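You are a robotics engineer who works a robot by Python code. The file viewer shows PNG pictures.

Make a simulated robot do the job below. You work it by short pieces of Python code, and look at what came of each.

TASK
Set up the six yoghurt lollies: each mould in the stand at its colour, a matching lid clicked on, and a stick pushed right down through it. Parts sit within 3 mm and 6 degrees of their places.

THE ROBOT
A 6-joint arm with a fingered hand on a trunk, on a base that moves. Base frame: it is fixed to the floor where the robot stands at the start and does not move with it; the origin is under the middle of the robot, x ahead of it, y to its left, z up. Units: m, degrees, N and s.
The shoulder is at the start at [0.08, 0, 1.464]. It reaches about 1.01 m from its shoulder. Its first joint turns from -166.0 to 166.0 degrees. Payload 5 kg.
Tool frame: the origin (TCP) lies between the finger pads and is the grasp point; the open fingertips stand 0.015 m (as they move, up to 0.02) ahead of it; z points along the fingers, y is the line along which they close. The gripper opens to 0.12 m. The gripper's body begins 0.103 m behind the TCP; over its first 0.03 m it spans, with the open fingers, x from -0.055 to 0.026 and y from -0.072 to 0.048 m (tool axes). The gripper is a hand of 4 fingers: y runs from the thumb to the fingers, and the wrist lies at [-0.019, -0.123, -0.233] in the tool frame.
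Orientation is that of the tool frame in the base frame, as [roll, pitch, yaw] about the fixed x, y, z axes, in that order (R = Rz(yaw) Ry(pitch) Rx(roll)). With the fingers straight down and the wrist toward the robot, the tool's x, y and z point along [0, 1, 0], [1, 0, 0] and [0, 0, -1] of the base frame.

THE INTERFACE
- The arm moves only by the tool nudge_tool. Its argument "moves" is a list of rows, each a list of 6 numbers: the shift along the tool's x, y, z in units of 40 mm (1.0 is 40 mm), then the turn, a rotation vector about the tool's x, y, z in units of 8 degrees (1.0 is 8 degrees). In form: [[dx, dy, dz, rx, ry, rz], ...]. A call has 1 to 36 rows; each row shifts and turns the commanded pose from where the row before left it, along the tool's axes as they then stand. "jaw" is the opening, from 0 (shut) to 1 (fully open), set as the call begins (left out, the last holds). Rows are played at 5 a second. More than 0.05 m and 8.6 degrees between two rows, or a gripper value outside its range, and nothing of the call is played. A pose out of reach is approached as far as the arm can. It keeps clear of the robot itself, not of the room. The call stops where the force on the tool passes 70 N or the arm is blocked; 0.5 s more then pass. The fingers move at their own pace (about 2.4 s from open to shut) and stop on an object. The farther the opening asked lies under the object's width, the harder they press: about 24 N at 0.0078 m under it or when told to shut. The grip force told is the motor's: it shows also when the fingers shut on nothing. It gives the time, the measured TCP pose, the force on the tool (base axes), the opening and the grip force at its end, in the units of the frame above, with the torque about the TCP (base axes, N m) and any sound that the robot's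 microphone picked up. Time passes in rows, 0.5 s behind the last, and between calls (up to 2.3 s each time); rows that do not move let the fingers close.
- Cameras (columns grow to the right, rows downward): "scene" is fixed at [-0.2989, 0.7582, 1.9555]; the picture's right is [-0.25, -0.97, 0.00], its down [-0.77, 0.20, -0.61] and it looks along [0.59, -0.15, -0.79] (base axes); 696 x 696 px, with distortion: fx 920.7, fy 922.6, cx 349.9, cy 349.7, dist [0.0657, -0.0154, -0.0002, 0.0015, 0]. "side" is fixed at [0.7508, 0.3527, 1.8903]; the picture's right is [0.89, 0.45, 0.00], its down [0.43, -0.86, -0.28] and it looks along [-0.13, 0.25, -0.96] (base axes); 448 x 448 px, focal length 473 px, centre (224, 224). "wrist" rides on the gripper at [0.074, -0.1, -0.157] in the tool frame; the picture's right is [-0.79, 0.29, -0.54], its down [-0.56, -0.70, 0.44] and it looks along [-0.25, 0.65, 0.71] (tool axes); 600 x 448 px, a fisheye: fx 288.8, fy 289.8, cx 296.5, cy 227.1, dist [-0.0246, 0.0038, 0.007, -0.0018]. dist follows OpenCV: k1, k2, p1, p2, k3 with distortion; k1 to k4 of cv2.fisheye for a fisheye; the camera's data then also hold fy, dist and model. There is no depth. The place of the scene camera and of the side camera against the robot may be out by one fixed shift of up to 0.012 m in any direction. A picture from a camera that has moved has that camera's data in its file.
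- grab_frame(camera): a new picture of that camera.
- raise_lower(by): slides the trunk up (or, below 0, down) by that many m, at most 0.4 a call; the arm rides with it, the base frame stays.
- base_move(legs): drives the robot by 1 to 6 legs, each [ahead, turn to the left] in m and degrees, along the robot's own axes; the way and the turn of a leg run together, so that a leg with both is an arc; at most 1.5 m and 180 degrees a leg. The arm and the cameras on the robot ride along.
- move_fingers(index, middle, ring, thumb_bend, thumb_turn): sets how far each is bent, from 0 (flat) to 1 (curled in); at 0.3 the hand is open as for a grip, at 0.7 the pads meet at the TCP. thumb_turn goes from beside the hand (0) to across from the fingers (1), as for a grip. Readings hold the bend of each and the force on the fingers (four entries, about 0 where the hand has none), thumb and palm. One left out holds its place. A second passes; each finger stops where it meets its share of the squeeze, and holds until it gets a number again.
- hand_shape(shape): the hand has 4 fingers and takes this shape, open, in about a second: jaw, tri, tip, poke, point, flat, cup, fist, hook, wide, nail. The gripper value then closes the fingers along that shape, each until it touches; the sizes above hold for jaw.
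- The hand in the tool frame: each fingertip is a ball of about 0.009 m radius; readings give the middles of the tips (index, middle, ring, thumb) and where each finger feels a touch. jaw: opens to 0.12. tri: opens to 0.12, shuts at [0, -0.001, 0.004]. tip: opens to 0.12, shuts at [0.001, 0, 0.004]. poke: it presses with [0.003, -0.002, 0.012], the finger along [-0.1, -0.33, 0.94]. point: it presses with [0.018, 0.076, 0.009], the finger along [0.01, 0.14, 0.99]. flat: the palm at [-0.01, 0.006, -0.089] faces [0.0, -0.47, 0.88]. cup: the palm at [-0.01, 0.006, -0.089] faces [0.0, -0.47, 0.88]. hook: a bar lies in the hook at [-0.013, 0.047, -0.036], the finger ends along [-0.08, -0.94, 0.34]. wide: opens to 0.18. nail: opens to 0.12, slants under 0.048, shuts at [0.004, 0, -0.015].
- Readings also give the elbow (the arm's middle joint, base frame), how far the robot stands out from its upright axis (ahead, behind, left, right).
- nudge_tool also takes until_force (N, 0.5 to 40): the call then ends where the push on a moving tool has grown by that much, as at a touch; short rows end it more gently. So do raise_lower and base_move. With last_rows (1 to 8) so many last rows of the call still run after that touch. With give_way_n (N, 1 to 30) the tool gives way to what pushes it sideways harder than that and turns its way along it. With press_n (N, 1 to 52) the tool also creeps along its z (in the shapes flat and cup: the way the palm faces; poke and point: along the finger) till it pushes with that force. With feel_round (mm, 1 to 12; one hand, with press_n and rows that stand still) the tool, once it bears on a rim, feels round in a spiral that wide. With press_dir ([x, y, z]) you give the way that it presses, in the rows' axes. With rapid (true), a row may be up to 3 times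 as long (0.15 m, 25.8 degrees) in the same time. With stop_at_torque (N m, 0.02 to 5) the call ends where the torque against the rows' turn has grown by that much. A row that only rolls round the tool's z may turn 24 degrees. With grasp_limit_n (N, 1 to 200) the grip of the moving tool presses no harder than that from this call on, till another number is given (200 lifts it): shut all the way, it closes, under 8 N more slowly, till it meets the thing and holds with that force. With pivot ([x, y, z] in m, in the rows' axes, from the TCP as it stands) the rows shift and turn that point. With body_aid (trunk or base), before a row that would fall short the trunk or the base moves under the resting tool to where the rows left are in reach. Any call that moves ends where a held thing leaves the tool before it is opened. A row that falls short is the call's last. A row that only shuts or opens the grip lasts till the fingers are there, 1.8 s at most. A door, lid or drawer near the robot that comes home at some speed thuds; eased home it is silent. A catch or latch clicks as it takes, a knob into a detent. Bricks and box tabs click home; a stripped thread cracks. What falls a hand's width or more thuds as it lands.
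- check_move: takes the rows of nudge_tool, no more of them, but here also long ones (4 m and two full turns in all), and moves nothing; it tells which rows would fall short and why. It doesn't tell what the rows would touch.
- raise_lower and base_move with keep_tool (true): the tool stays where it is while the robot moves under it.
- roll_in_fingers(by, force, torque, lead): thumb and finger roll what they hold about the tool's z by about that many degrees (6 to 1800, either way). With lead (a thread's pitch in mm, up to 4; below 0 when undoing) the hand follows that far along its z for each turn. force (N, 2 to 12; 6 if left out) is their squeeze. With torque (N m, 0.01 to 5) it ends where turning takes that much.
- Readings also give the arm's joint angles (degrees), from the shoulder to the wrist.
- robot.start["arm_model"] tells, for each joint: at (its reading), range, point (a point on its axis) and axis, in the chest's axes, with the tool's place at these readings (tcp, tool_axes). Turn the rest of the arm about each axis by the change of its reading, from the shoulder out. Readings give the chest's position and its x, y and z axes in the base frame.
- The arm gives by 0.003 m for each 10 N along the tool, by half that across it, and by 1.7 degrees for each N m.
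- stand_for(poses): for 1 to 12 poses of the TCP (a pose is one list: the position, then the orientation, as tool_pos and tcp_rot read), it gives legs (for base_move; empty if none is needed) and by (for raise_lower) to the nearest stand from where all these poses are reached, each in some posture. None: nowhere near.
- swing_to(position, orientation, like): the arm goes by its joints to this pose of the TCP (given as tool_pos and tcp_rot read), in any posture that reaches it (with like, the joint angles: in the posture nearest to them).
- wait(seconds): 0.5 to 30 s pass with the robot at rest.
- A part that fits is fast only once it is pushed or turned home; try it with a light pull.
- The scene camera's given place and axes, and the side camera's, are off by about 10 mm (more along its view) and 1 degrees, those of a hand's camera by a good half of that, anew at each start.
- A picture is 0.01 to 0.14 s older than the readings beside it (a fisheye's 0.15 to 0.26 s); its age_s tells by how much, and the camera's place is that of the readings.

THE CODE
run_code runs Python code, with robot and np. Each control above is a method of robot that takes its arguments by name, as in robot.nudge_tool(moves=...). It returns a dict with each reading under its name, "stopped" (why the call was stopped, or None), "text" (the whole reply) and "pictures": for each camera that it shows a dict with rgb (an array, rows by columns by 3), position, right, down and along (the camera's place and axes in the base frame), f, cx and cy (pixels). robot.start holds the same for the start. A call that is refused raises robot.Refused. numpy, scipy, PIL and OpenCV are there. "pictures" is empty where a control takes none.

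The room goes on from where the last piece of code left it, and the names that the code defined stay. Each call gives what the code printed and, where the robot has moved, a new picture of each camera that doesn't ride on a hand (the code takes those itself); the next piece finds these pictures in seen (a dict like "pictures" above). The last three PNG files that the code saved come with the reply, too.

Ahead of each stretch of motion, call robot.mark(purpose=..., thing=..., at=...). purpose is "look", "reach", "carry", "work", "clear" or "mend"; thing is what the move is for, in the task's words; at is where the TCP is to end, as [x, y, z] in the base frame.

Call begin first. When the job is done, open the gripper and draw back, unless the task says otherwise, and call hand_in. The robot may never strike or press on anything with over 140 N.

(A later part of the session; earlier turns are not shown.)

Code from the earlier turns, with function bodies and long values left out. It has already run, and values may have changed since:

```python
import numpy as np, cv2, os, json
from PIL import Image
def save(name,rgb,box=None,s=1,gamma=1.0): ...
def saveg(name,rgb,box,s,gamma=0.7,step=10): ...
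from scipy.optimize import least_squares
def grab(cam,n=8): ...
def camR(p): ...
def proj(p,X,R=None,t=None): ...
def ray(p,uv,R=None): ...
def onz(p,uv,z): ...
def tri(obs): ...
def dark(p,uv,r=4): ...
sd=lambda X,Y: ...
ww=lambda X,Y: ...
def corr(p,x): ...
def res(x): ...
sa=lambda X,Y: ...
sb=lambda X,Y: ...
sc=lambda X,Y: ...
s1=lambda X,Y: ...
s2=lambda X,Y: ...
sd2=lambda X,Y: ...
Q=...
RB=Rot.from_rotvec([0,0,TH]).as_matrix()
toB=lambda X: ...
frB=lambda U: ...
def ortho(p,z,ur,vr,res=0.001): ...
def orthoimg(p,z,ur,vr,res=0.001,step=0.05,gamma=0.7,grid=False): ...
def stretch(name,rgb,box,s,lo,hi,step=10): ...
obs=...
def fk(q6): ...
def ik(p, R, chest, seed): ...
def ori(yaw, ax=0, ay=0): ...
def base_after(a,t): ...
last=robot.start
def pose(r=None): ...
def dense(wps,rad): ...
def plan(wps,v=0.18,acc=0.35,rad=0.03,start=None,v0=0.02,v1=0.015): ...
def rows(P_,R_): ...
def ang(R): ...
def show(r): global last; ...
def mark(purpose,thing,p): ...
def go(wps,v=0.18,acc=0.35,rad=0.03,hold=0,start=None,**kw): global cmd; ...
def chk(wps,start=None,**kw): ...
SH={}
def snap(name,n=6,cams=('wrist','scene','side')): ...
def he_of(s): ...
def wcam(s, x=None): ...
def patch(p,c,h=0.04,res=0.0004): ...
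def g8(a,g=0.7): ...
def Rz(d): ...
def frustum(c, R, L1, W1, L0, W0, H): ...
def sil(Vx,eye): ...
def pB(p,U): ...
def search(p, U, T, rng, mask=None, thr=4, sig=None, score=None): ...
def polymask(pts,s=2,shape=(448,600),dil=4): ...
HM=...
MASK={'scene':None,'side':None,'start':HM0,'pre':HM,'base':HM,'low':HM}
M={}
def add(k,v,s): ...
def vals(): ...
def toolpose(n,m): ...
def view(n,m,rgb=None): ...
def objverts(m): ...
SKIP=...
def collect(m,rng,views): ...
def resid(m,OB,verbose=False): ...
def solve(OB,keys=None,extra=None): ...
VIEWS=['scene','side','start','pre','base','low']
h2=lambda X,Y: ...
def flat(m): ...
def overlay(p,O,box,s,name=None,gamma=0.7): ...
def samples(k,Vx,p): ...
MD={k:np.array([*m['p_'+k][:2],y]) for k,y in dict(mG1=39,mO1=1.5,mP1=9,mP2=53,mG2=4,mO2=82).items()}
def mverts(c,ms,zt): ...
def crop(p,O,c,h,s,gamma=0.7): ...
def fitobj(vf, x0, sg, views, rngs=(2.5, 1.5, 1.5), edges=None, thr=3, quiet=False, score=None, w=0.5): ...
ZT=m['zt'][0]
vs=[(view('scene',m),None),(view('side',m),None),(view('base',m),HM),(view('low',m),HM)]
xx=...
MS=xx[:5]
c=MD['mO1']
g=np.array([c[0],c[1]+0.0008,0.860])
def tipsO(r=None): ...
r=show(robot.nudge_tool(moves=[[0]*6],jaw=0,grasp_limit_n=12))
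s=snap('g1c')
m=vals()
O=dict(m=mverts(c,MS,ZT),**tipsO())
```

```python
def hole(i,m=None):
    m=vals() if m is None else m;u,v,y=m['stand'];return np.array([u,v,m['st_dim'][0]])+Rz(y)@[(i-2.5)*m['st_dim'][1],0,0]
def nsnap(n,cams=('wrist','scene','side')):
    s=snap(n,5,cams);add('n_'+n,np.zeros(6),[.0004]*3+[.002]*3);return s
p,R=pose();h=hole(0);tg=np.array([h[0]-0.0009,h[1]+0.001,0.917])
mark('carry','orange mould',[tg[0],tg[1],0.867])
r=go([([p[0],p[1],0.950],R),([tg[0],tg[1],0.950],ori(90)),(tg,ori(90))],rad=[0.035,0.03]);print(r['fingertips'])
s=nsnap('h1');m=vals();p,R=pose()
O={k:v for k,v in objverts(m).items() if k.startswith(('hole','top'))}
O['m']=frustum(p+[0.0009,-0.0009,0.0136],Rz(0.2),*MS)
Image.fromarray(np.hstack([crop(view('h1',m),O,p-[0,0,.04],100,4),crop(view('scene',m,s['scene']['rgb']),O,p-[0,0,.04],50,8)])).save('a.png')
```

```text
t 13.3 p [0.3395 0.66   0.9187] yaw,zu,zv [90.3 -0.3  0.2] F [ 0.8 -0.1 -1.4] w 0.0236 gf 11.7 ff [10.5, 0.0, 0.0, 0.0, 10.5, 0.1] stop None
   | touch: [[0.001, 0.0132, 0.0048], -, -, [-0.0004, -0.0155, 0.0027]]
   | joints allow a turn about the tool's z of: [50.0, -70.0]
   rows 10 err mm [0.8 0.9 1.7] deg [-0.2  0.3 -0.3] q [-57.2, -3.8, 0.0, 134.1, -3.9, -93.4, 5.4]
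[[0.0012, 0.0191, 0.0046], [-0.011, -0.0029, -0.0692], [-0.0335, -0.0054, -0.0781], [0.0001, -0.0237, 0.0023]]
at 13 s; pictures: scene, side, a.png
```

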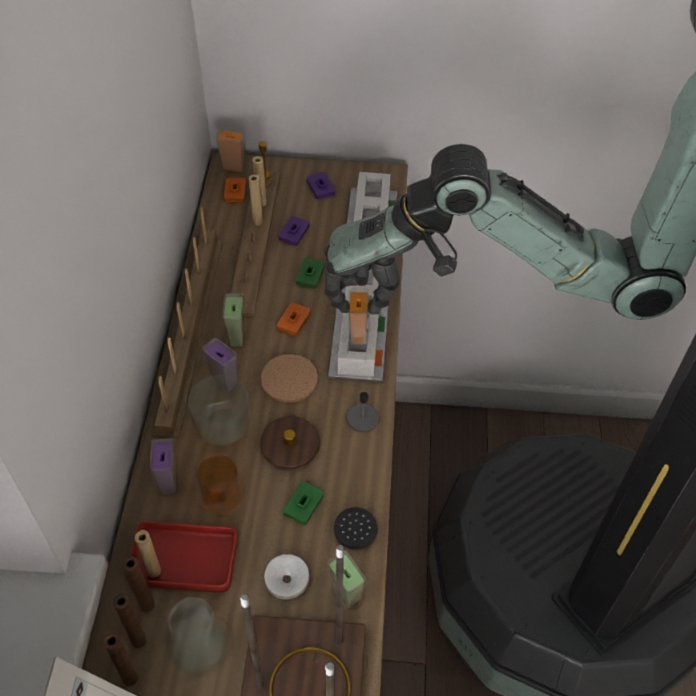

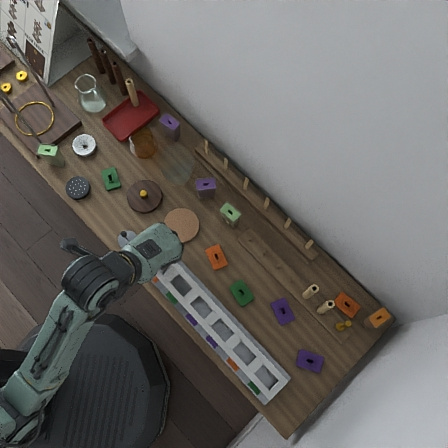

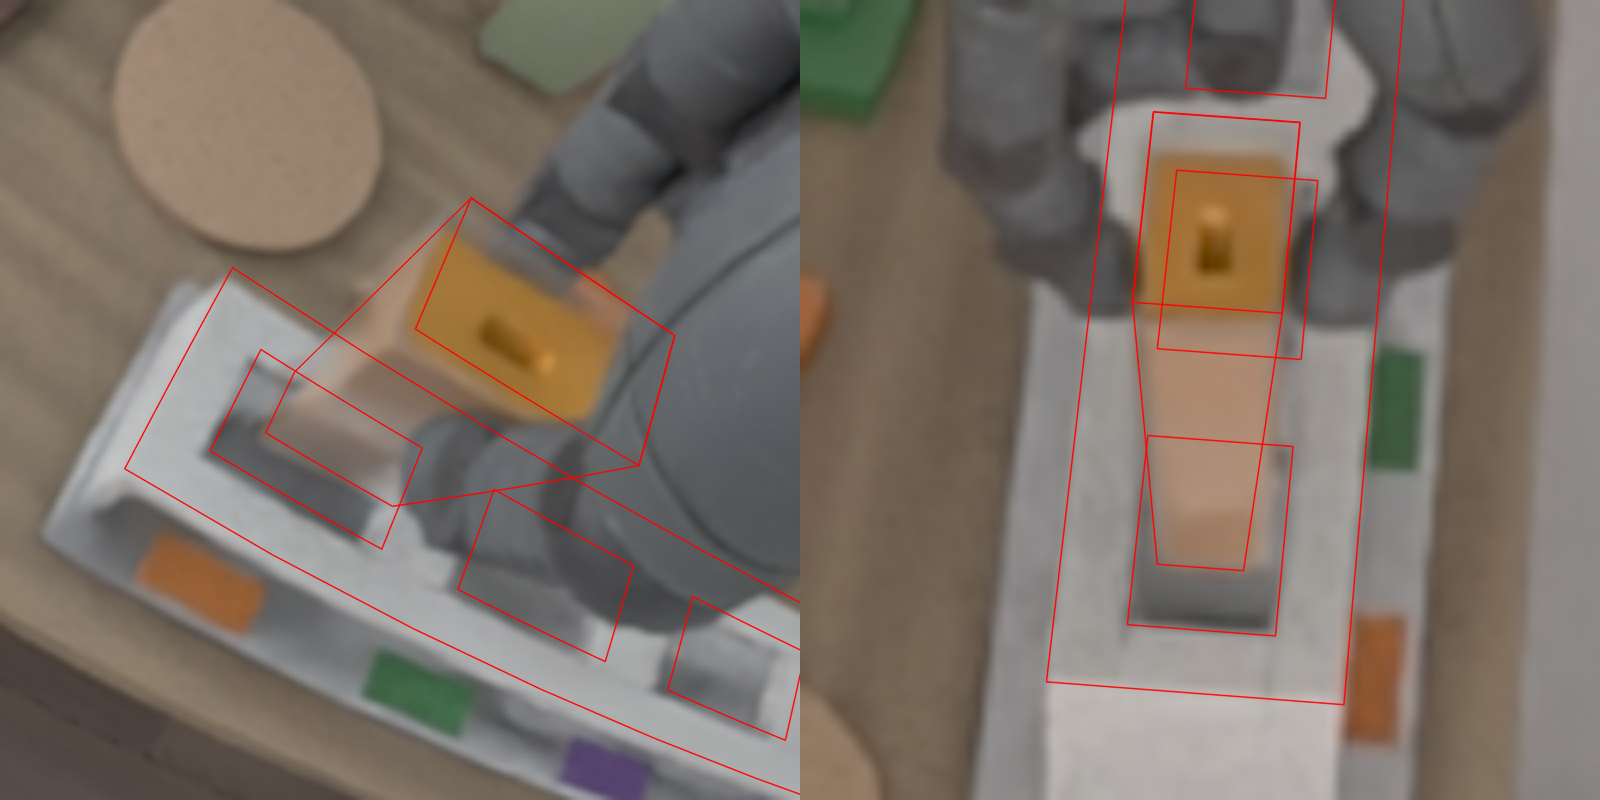

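```python
saveg('b.png',s['wrist']['rgb'],(150,270,450,448),4,0.9)
def hullmask(p,Vx,dil=3):
    mk=np.zeros(p['rgb'].shape[:2],np.uint8)
    if len(Vx)==8: Vx=np.vstack([np.linspace(Vx[i],Vx[j],5) for i in range(8) for j in range(i)])
    cv2.fillConvexPoly(mk,cv2.convexHull(pB(p,Vx).round().astype(np.int32)),1);return cv2.dilate(mk,np.ones((2*dil+1,)*2,np.uint8))>0
HMc=polymask([(560,540),(600,470),(735,335),(770,310),(830,315),(980,405),(1120,490),(1200,460),(1200,896),(1035,896),(1005,800),(900,730),(860,625),(700,725),(650,745),(540,715),(518,680),(525,620),(600,600)])
MASK['h1']=HMc|hullmask(view('h1',m),O['m'],5)
for n in('g1','g1c'): MASK[n]=HMc|hullmask(view(n,m),mverts(MD['mO1'],MS,ZT),5)
SKIP['h1']=lambda k:k in('lO1','lP1','lO2','lG2','lP2')
for n in('g1','g1c'): SKIP[n]=lambda k:k in('wood','knob','lO1','lP1','lO2','lP2')
VIEWS+=['g1','h1']
for rng in(2.5,1.5):
    OB=collect(vals(),rng,VIEWS);SD=solve(OB,None,flat)
m=vals()
for k in('stand','st_dim','zt','he','scene','side','n_h1','n_g1','n_low','n_base'): print(k,M[k][0].round(4),SD[k].round(4))
pt,Rt=toolpose('h1',m);print(toB(pt),pose()[0])
# yoghurt surface rectangle in hand
def rect(c,R,L,W_): return frustum(c,R,L,W_,L,W_,1e-4)
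sat=lambda pr:((pr.max(-1)-pr.min(-1))/(pr.max(-1)+1)*200)[...,None]
topE=lambda Vx,p,j:[(0,1),(1,2),(2,3),(0,3)]
y0=fitobj(lambda x:[rect(x[:3],Rz(x[3]),x[4],x[5])],[*MD['mO1'][:2],0.8613,2,.042,.024],[.002,.002,.002,3,.002,.002],[(view('scene',m),None),(view('base',m),HM),(view('low',m),HM),(view('g1',m),polymask([(620,640),(650,545),(800,450),(800,700)]))],edges=topE,score=sat)
p,R=pose()
y1=fitobj(lambda x:[rect(x[:3],Rz(x[3]),y0[4],y0[5])],[*(p+[0.0009,-0.0009,0.0042]),2],[.002,.002,.002,4],[(view('scene',m,s['scene']['rgb']),None),(view('h1',m),polymask([(560,640),(620,600),(650,545),(800,450),(800,700)]))],edges=topE,score=sat)
print(hole(0))
```

```text
stand [ 0.5092  0.6567 -0.0461] [0.001  0.0014 0.1402]
st_dim [0.8369 0.0679 0.046  0.0282 0.4155 0.0562] [0.0011 0.0002 0.0005 0.002  0.0011 0.002 ]
zt [0.7849] [0.0012]
he [-0.0008  0.0006 -0.0065  0.0046 -0.0041 -0.0042] [0.0008 0.0008 0.0011 0.0019 0.0012 0.0025]
scene [ 0.0084  0.0004 -0.0051 -0.0148  0.0084 -0.0124] [0.002  0.003  0.0028 0.0022 0.0015 0.0024]
side [ 0.0168  0.0027  0.0019  0.0139 -0.0025 -0.0053] [0.003  0.0043 0.0028 0.004  0.0025 0.0024]
n_h1 [ 0.0004 -0.      0.0021  0.0008 -0.0019  0.0001] [0.0003 0.0004 0.0003 0.0016 0.0013 0.0011]
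n_g1 [-0.0001  0.0002  0.0003  0.0002  0.0003  0.0011] [0.0003 0.0003 0.0003 0.0016 0.0013 0.0011]
n_low [ 0.0002 -0.0001 -0.0019 -0.0006  0.0023  0.0008] [0.0002 0.0003 0.0003 0.0014 0.0012 0.001 ]
n_base [-0.0006 -0.0001 -0.0005  0.0003 -0.0006 -0.0016] [0.0003 0.0003 0.0003 0.0013 0.0012 0.001 ]
[0.33992986 0.66017974 0.92078962] [0.33949687 0.66002036 0.9187    ]
  fit [0.1606 0.6661 0.8615 1.9735 0.0434 0.0243] sd [0.0001 0.0002 0.0003 0.3386 0.0002 0.0001] n 173 med 0.36
  fit [0.3405 0.6591 0.9263 1.1824] sd [0.0002 0.0003 0.0004 0.618 ] n 50 med 0.16
[0.33956174 0.65685609 0.83693899]
at 13 s; pictures: b.png
```

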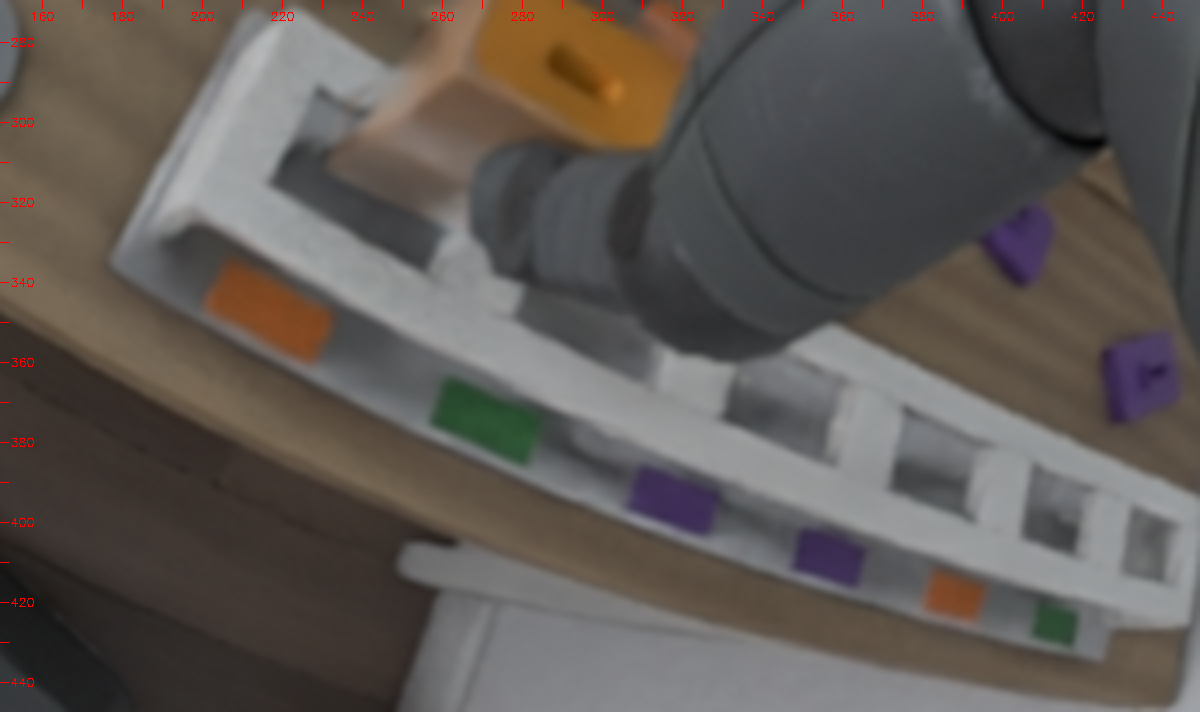

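```python
w=robot.grab_frame(camera='wrist');print({k:v for k,v in w.items() if k!='pictures'},w['pictures']['wrist']['age_s'],w['pictures']['wrist']['position'],SH['h1']['wrist']['position'])
a=grab('wrist',5);d=np.abs(a['rgb']-SH['h1']['wrist']['rgb']).mean(2);print(d.mean(),d.max())
a2=grab('scene',5);d2=np.abs(a2['rgb']-SH['h1']['scene']['rgb']).mean(2);print(d2.mean(),d2.max())
Image.fromarray(np.hstack([np.clip(d*10,0,255),np.clip(d2[100:548,200:600]*10,0,255)]).astype(np.uint8)).save('a.png')
print(robot.check_move(moves=[[0]*6])['text']); print(frB(pose()[0])+RB@pose()[1]@np.array(last['fingertips'][0]))
```

```text
{'stopped': None, 'text': 'taken', 'taken': ''} 0.236 [0.4413 0.436  1.0754] [0.4413 0.436  1.0754]
2.6112792 8.133331
0.43544212 7.3333335
every row is in reach
fingertips at the last pose, as now bent (base frame): [[0.549, 0.524, 0.914], [0.553, 0.5, 0.988], [0.573, 0.49, 0.997], [0.536, 0.485, 0.916]]
[0.5482275  0.52442796 0.91417304]
at 13 s; pictures: scene, side, a.png
```

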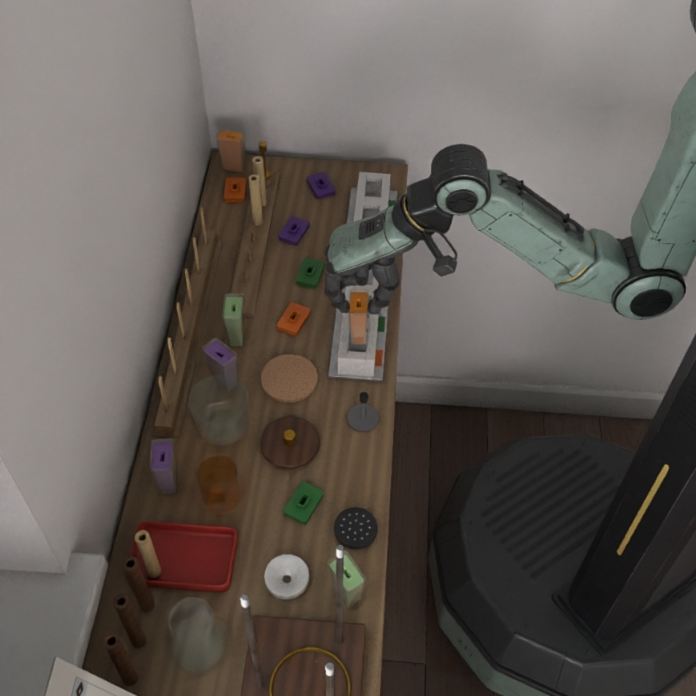

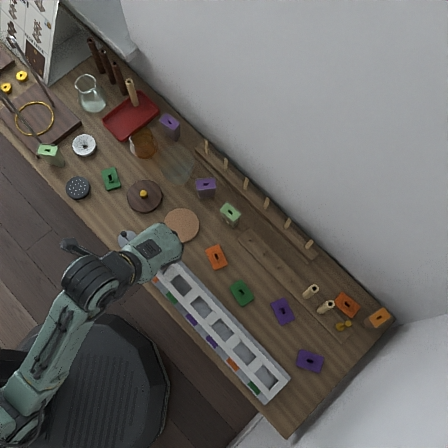

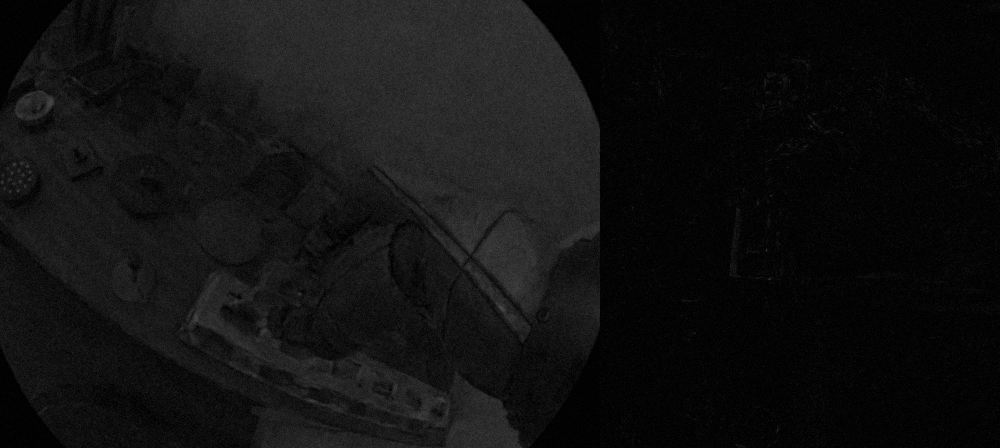

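```python
M['n_h1'][1][:3]=[.0006,.0006,.003];M['n_low'][1][:3]=[.0006,.0006,.003];M['n_base'][1][:3]=[.002,.002,.0007];M['n_g1'][1][:3]=[.0005,.0005,.003];M['n_pre'][1][:3]=[.002,.002,.0005]
VIEWS+=['g1c']
for rng in(1.5,):
    OB=collect(vals(),rng,VIEWS);SD=solve(OB,None,flat);SD=solve(OB,None,flat)
m=vals()
for k in('stand','st_dim','zt','he','scene','side','n_h1','n_g1','n_g1c','n_low','n_base','n_pre'): print(k,M[k][0].round(4),SD[k].round(4))
y0=fitobj(lambda x:[rect(x[:3],Rz(x[3]),x[4],x[5])],[*MD['mO1'][:2],0.8613,2,.042,.024],[.002,.002,.002,3,.002,.002],[(view('scene',m),None),(view('base',m),HM),(view('low',m),HM),(view('g1',m),polymask([(620,640),(650,545),(800,450),(800,700)]))],edges=topE,score=sat)
y1=fitobj(lambda x:[rect(x[:3],Rz(x[3]),y0[4],y0[5])],[*(p+[0.0009,-0.0009,0.0062]),2],[.002,.002,.002,4],[(view('scene',m,s['scene']['rgb']),None),(view('h1',m),polymask([(560,640),(620,600),(650,545),(800,450),(800,700)]))],edges=topE,score=sat)
print(hole(0),toB(toolpose('h1',m)[0]))
```

```text
stand [0.5099 0.6578 0.1532] [0.0012 0.0016 0.1723]
st_dim [0.8376 0.068  0.0462 0.0282 0.4163 0.0563] [0.0012 0.0002 0.0005 0.002  0.0013 0.002 ]
zt [0.7856] [0.0013]
he [-0.001   0.0002 -0.0055  0.0022 -0.0053 -0.0071] [0.0008 0.0009 0.0012 0.0021 0.0012 0.003 ]
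scene [ 0.0061 -0.0029 -0.008  -0.0144  0.0056 -0.0089] [0.0023 0.0035 0.0032 0.0024 0.0015 0.003 ]
side [ 0.0155  0.0046  0.0047  0.0129 -0.0049 -0.0018] [0.003  0.0044 0.0032 0.004  0.0025 0.003 ]
n_h1 [ 0.0002 -0.0002  0.0047  0.      0.0008  0.001 ] [0.0005 0.0005 0.0004 0.0015 0.0012 0.001 ]
n_g1 [-0.     -0.      0.0012 -0.0006  0.0002  0.0007] [0.0003 0.0003 0.0004 0.0016 0.0013 0.001 ]
n_g1c [-0.      0.0002  0.0001  0.0011  0.0011  0.0004] [0.0003 0.0003 0.0003 0.0016 0.0013 0.001 ]
n_low [ 0.     -0.0003 -0.0015 -0.0004  0.0007  0.0002] [0.0003 0.0003 0.0004 0.0014 0.0012 0.001 ]
n_base [-0.0011 -0.0006 -0.0002  0.0005 -0.0024 -0.0019] [0.0004 0.0005 0.0004 0.0015 0.0012 0.001 ]
n_pre [-0.      0.0003 -0.0001 -0.0006  0.0002  0.0004] [0.001  0.001  0.0005 0.0017 0.0017 0.0017]
  fit [0.1606 0.6658 0.8622 2.0501 0.0432 0.0243] sd [0.0001 0.0002 0.0003 0.3366 0.0002 0.0001] n 174 med 0.36
  fit [0.3406 0.6596 0.9276 1.2387] sd [0.0002 0.0003 0.0004 0.6164] n 51 med 0.22
[0.33974399 0.657368   0.8375881 ] [0.33978937 0.65993978 0.92338778]
at 13 s; pictures: none, as the robot has not moved
```

```python
p,R=pose();tg=np.array([p[0]-0.0008,p[1]-0.0014,0.862])
r=go([([tg[0],tg[1],0.905],ori(89.2)),(tg,ori(89.2))],v=0.025,rad=0.005,until_force=3);print(r['fingertips'])
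s=nsnap('d1');m=vals();p,R=pose()
O={k:v for k,v in objverts(m).items() if k.startswith(('hole','top'))}
Image.fromarray(np.hstack([crop(view('d1',m),O,p-[0,0,.02],100,4),crop(view('scene',m,s['scene']['rgb']),O,p-[0,0,.02],50,8)])).save('a.png')
```

```text
t 16.4 p [0.3396 0.6592 0.8652] yaw,zu,zv [89.   0.2 -0.4] F [0.3 1.6 0.1] w 0.023 gf 11.5 ff [11.2, 0.0, 0.1, 0.0, 10.2, 0.1] stop stopped in row 12: the force on the tool changed by as much as was asked; the commanded pose now lies on the row's line, as far along as the tool got
   | touch: [[0.0002, 0.013, 0.0051], -, -, [0.0001, -0.0153, 0.0035]]
   | joints allow a turn about the tool's z of: [60.0, -80.0]
   | stopped in row 12: the force on the tool changed by as much as was asked; the commanded pose now lies on the row's line, as far along as the tool got
   rows 12 err mm [0.9 0.6 3.2] deg [ 0.4 -0.2  0.2] q [-58.3, -7.8, 0.0, 128.3, -5.7, -84.1, 7.8]
[[0.0012, 0.0191, 0.0046], [-0.011, -0.0029, -0.0692], [-0.0335, -0.0054, -0.0781], [-0.0001, -0.0228, 0.0024]]
at 16 s; pictures: scene, side, a.png
```

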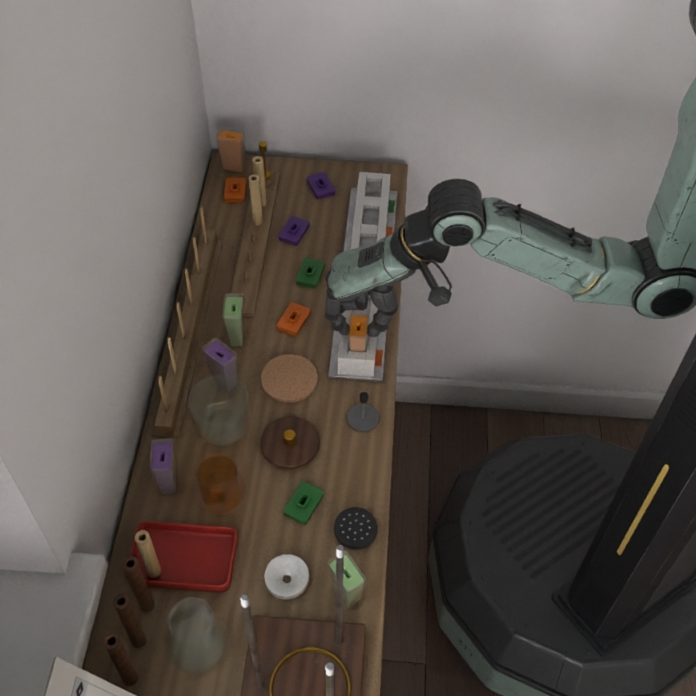

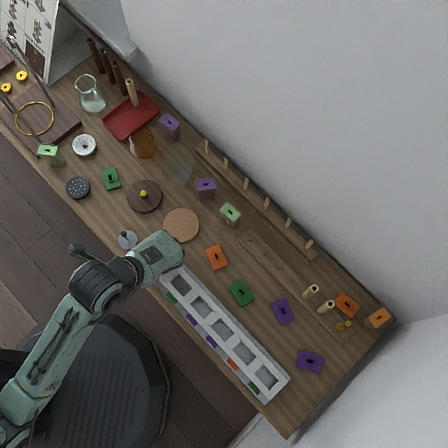

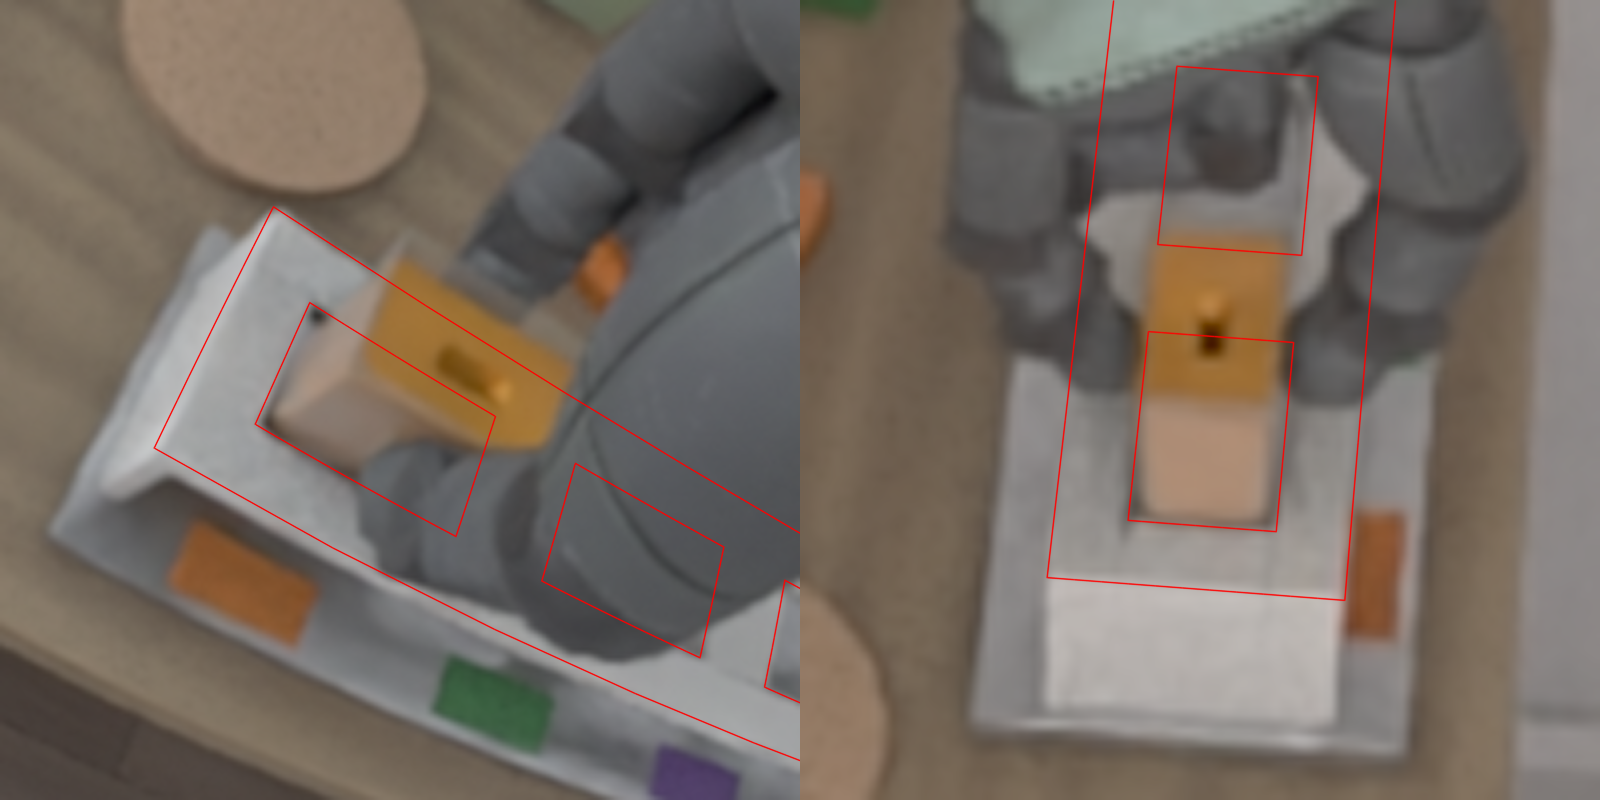

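```python
def toolplane(n,cam,x0,yr=(-0.14,0.09),zr=(-0.2,0.03),res=0.00033):
    m=vals();pt,Rt=toolpose(n,m);p=view(n,m) if cam=='wrist' else view(cam,m,SH[n][cam]['rgb'])
    ys=np.arange(yr[0],yr[1],res);zs=np.arange(zr[0],zr[1],res);Y,Z=np.meshgrid(ys,zs)
    uv=proj(p,np.c_[np.full(Y.size,x0),Y.ravel(),Z.ravel()]@Rt.T+pt).astype(np.float32)
    a=g8(cv2.remap(p['rgb'].astype(np.float32),uv[:,0].reshape(Y.shape),uv[:,1].reshape(Y.shape),cv2.INTER_CUBIC),0.6).copy()
    for y in np.arange(-0.12,0.09,0.02):
        X=int((y-yr[0])/res);a[:,X]=a[:,X]*0.6+np.array([100,0,0]);cv2.putText(a,'%d'%round(y*1000),(X+2,12),0,0.4,(255,0,0),1)
    for z in np.arange(-0.18,0.03,0.02):
        Y_=int((z-zr[0])/res);a[Y_]=a[Y_]*0.6+np.array([100,0,0]);cv2.putText(a,'%d'%round(z*1000),(2,Y_-2),0,0.4,(255,0,0),1)
    return a
Image.fromarray(np.hstack([toolplane('d1','scene',0.003),toolplane('d1','wrist',0.003)])).save('a.png')
Image.fromarray(np.hstack([toolplane('base','scene',0.003),toolplane('base','wrist',0.003)])).save('b.png')
```

```text
at 16 s; pictures: a.png, b.png
```

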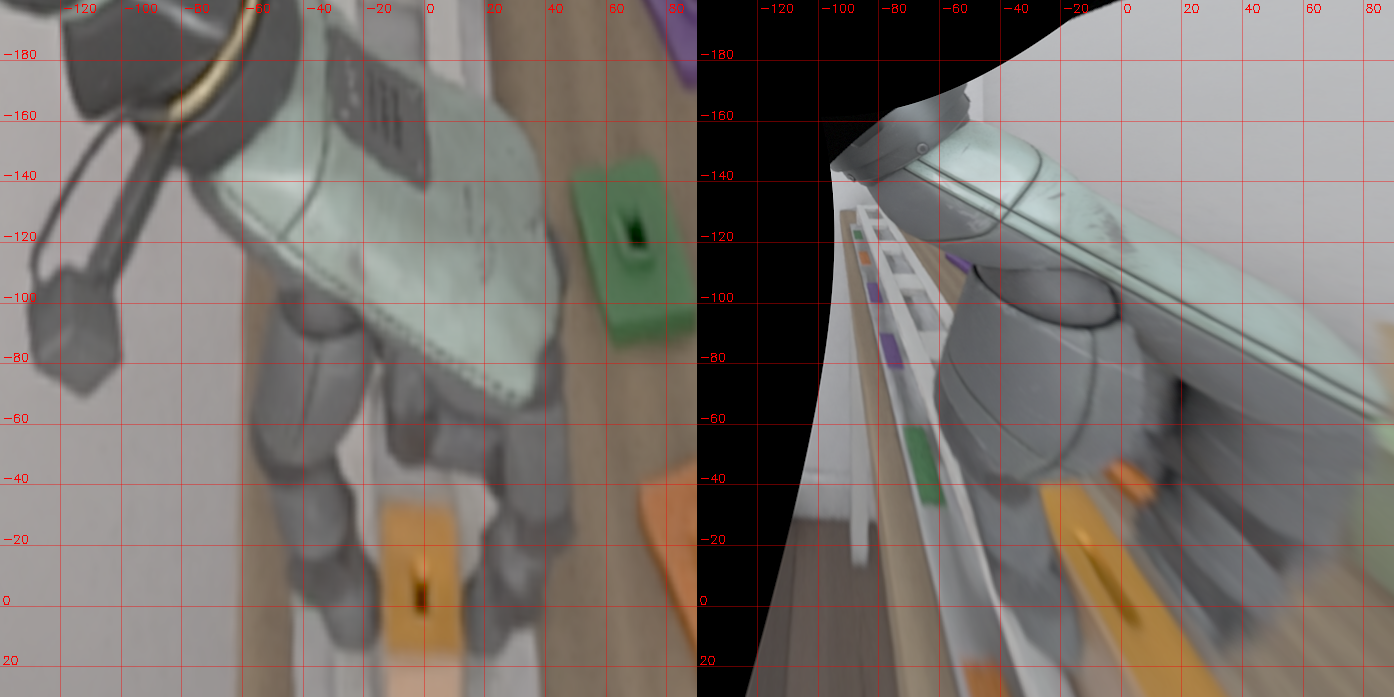

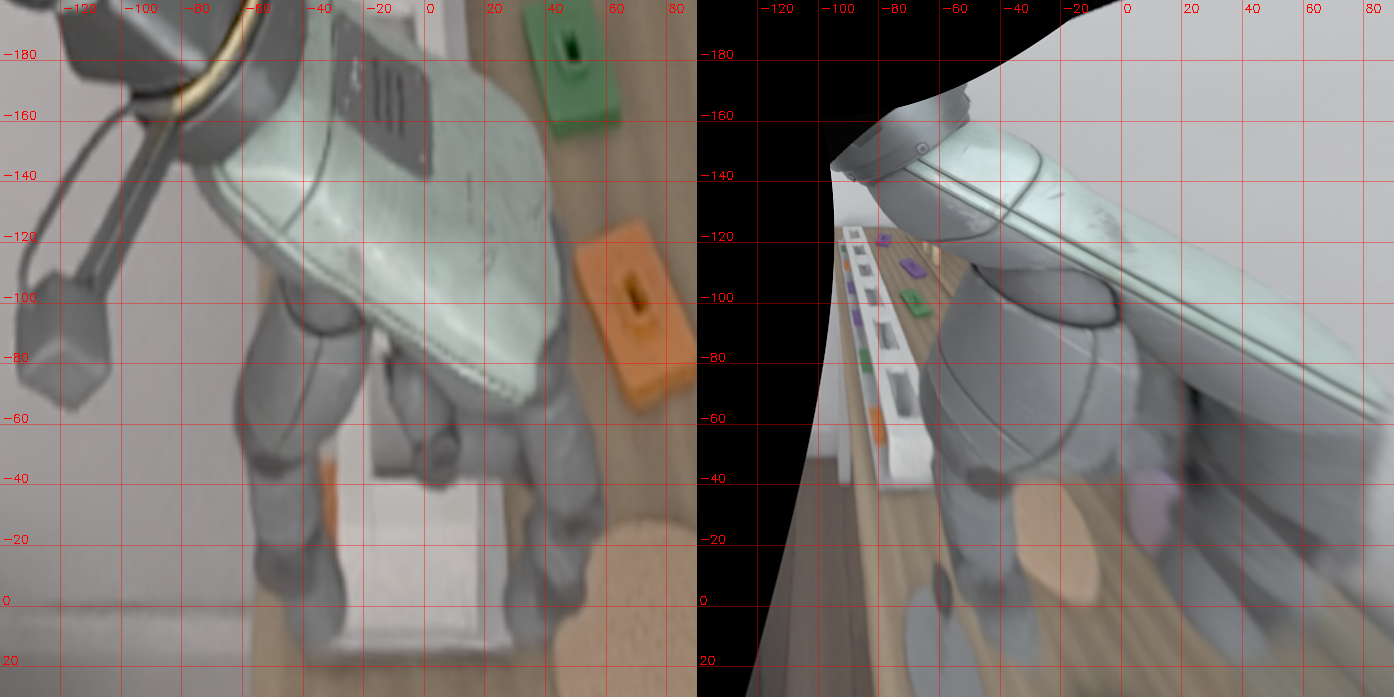

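```python
m=vals();C={c:view(c,m) for c in('scene','side')};C['wrist']=view('start',m);ZT=m['zt'][0]
B={k:toB(tri([(C[c],u) for c,u in Q[k].items()])) for k in Q}
for k in('tube1','tube2','tube3','brown1','brown2','brown3'): B[k]=m['p_'+k] if 'p_'+k in m else m[k]
B['rod1']=toB(tri([(C['scene'],Q['rod1']['scene']),(C['wrist'],Q['rod1']['wrist']),(view('pre',m),h2(450,98))]))
B['rod1b']=toB(tri([(C['scene'],Q['rod1b']['scene']),(view('pre',m),h2(322,421)),(view('base',m),h2(94,430)),(view('low',m),h2(69,345))]))
for k in B: print(k,B[k].round(4))
A=[];b=[]
for p_,u in [(C[c],u) for c,(p_,u) in zip(['scene']*3+['side']*2+['wrist']*2,obs)]:
    d=toB(ray(p_,u)[0]);o=toB(p_['position']);n=np.array([-d[1],d[0]]);n/=np.linalg.norm(n);A.append(n);b.append(n@o[:2])
A=np.array(A);b=np.array(b);CORNER=np.linalg.lstsq(A,b,rcond=None)[0];print('corner',CORNER)
def chain(pts,step=0.004):
    out=[]
    for a,b in zip(pts[:-1],pts[1:]):
        a=np.array(a);b=np.array(b);out+=list(np.linspace(a,b,max(2,int(np.linalg.norm(b[:3]-a[:3])/step))))
    return np.array(out)
def handmodel(w):
    yi=0.0085+w/2;yt=-(0.011+w/2);di=yi-0.019;dt=yt+0.023
    H={}
    H['itip']=chain([(0.004,0.029+.85*di,-0.012,.0098),(0.0005,yi,0.005,.009)])
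    H['index']=chain([(0.014,0.033,-0.078,.012),(0.008,0.038+.55*di,-0.035,.011),(0.004,0.029+.85*di,-0.012,.0098)])
    H['ttip']=chain([(0.001,-0.034+.8*dt,-0.018,.0115),(0,yt,0.0025,.0105)])
    H['thumb']=chain([(0.004,-0.034,-0.105,.016),(0.003,-0.039+.3*dt,-0.072,.018),(0.002,-0.041+.45*dt,-0.05,.014),(0.001,-0.034+.8*dt,-0.018,.0115)])
    H['mid']=chain([(-0.010,0.036,-0.085,.012),(-0.011,0.028,-0.040,.011),(-0.011,0.0,-0.038,.0095),(-0.011,-0.003,-0.058,.009)])
    H['ring']=chain([(-0.034,0.032,-0.087,.012),(-0.034,0.024,-0.046,.011),(-0.033,-0.003,-0.045,.0095),(-0.033,-0.008,-0.066,.009)])
    H['palm']=np.vstack([chain([(x_,y_,z_,.015),(x_,-0.01,-0.113,.018),(x_*0.7-0.004,-0.05,-0.142,.022)],0.008) for x_,y_,z_ in((0.013,0.032,-0.088),(-0.005,0.035,-0.09),(-0.025,0.033,-0.091),(-0.044,0.026,-0.095))])
    H['wrist']=chain([(-0.019,-0.062,-0.155,.034),(-0.019,-0.09,-0.19,.045),(-0.019,-0.123,-0.233,.07)],0.01)
    H['cam']=chain([(0.015,-0.085,-0.175,.008),(0.06,-0.1,-0.17,.008),(0.08,-0.11,-0.168,.021)],0.008)
    return H
def drawhand(p,pt,Rt,w,box,s,H=None):
    a=overlay(p,{},box,s,None,0.6)
    for k,S_ in (handmodel(w) if H is None else H).items():
        mk=np.zeros(a.shape[:2],np.uint8)
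        for x_ in S_:
            X=pt+Rt@x_[:3];d=X-p['position'];D=np.linalg.norm(d)
            if D<x_[3]*1.5: continue
            d/=D;e1=np.cross(d,[0.3,0.2,1]);e1/=np.linalg.norm(e1);e2=np.cross(d,e1);t=np.linspace(0,6.28,24)[:,None]
            uv=(proj(p,X+x_[3]/np.sqrt(1-(x_[3]/D)**2)*(np.cos(t)*e1+np.sin(t)*e2))-box[:2]+.5)*s
            cv2.fillConvexPoly(mk,uv.round().astype(np.int32),1)
        cv2.drawContours(a,cv2.findContours(mk,cv2.RETR_EXTERNAL,cv2.CHAIN_APPROX_NONE)[0],-1,(255,0,0),1)
    return a
pt,Rt=toolpose('d1',m);H=handmodel(0.023)
Image.fromarray(drawhand(view('scene',m,SH['d1']['scene']['rgb']),pt,Rt,0.023,(310,170,510,360),5)).save('a.png')
Image.fromarray(drawhand(view('d1',m),pt,Rt,0.023,(230,130,600,448),3,{k:v for k,v in H.items() if k not in('cam','wrist')})).save('b.png')
pt,Rt=toolpose('base',m)
Image.fromarray(drawhand(view('side',m,SH['base']['side']['rgb']),pt,Rt,0.05,(0,120,140,240),6)).save('c.png')
```

```text
st_nb [0.3016 0.6856 0.8348]
st_nf [0.3022 0.63   0.8381]
st_fb [0.7162 0.6869 0.8391]
st_ff [0.7153 0.6302 0.8393]
ba_nb [0.2979 0.6996 0.7945]
ba_nf [0.2978 0.6156 0.796 ]
ba_fb [0.7233 0.7    0.7937]
ba_ff [0.7221 0.6171 0.7946]
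tb_ff [0.8043 0.6028 0.7868]
tb_fb [0.8008 0.969  0.7881]
stick1 [0.202  0.9272 0.8918]
stick2 [0.2694 0.9284 0.8929]
stick3 [0.3381 0.9289 0.892 ]
stick4 [0.4062 0.9302 0.8905]
stick5 [0.4737 0.9305 0.8913]
stick6 [0.543  0.9311 0.8912]
stick1b [0.201  0.9275 0.8178]
stick2b [0.2664 0.9282 0.8221]
stick6b [0.5417 0.9334 0.8102]
rod1 [-0.1147  0.6447  1.0676]
rod2 [-0.1767  0.7349  1.068 ]
rod3 [-0.236   0.643   1.0696]
rod1b [-0.1145  0.6442  0.8062]
gold [0.7191 0.8569 0.8834]
bknob [0.2302 0.6406 0.8479]
cork [0.2903 0.7592 0.7941]
tube1 [0.6186 0.8569 0.8957]
tube2 [0.6642 0.8568 0.8947]
tube3 [-0.0402  0.8959  0.8941]
brown1 [-0.0865  0.8958  0.9189]
brown2 [-0.1327  0.8954  0.9184]
brown3 [-0.1788  0.8947  0.9187]
corner [0.82098579 0.97567454]
at 16 s; pictures: a.png, b.png, c.png
```

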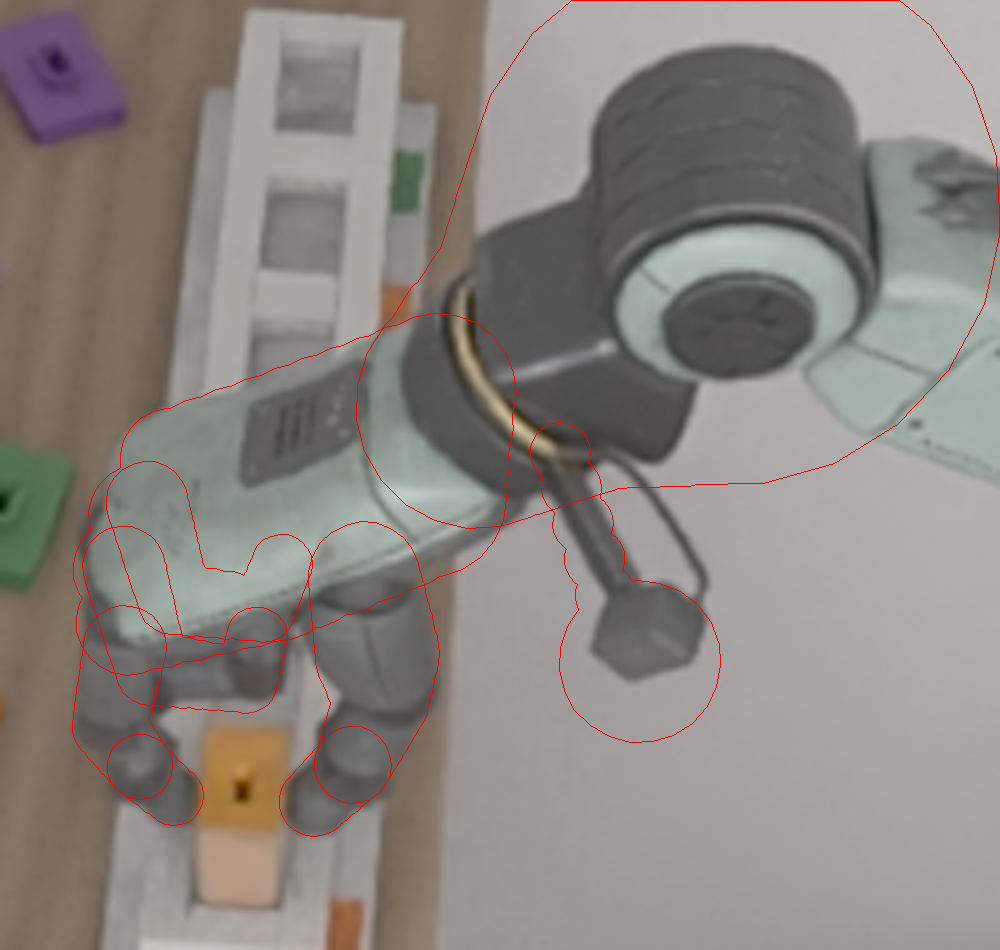

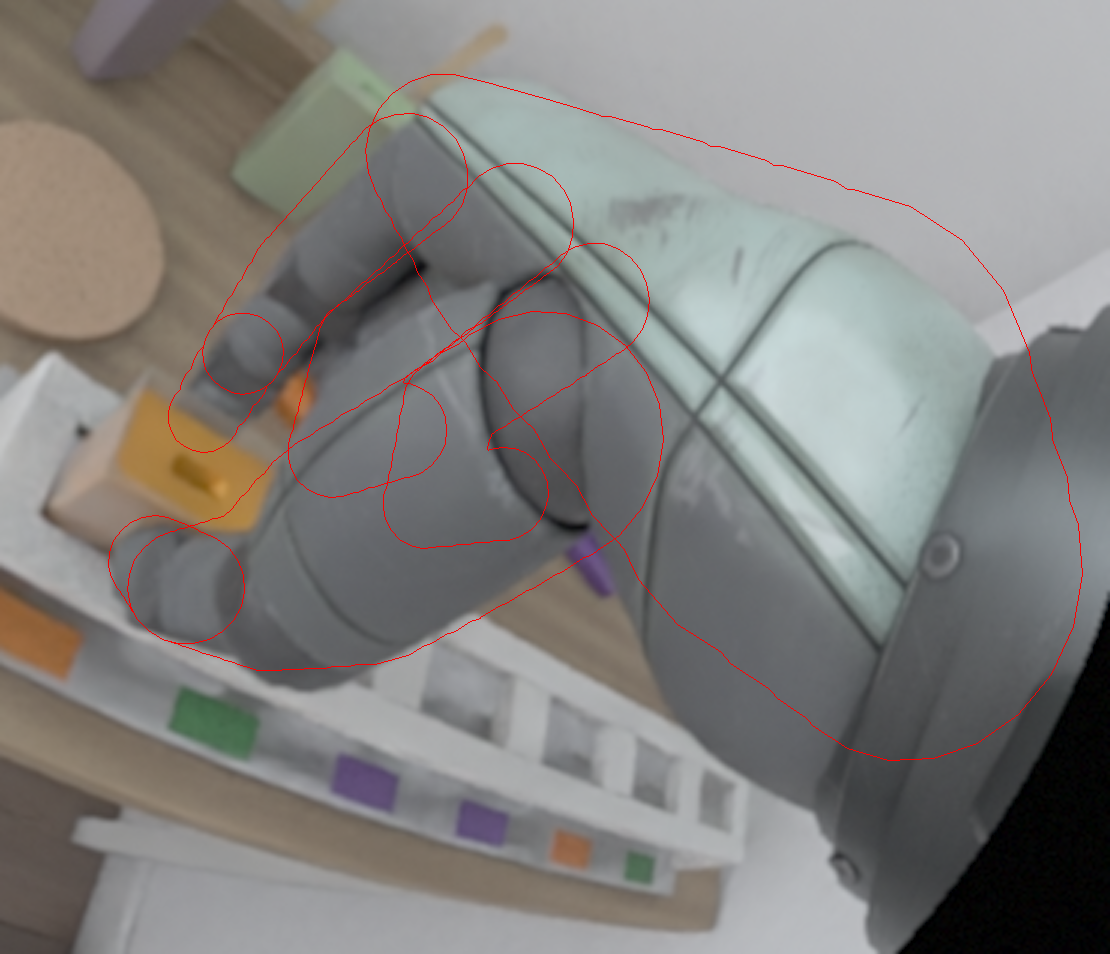

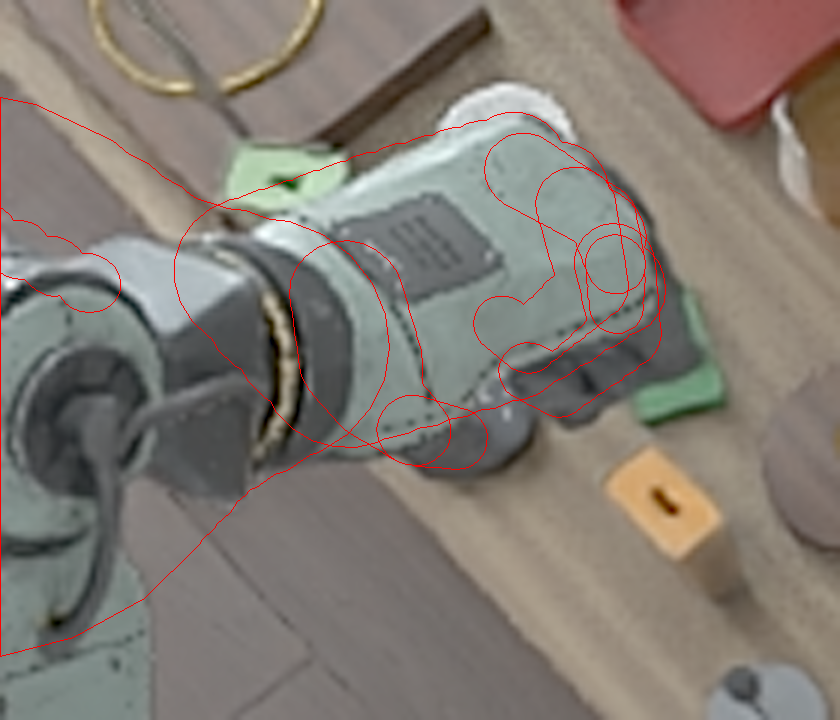

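```python
ims=[]
for n,w_ in(('low',0.05),('g1c',0.023),('d1',0.023)):
    pt,Rt=toolpose(n,m);p_=view('side',m,SH[n]['side']['rgb']);u=proj(p_,pt+Rt@[0,0,-0.05])[0].astype(int)
    box=(u[0]-45,u[1]-40,u[0]+35,u[1]+40)
    ims.append(np.vstack([drawhand(p_,pt,Rt,w_,box,6,{k:v for k,v in handmodel(w_).items() if k not in('cam','wrist')}),overlay(p_,{},box,6,None,0.6)]))
Image.fromarray(np.hstack(ims)).save('a.png')
```

```text
at 16 s; pictures: a.png
```

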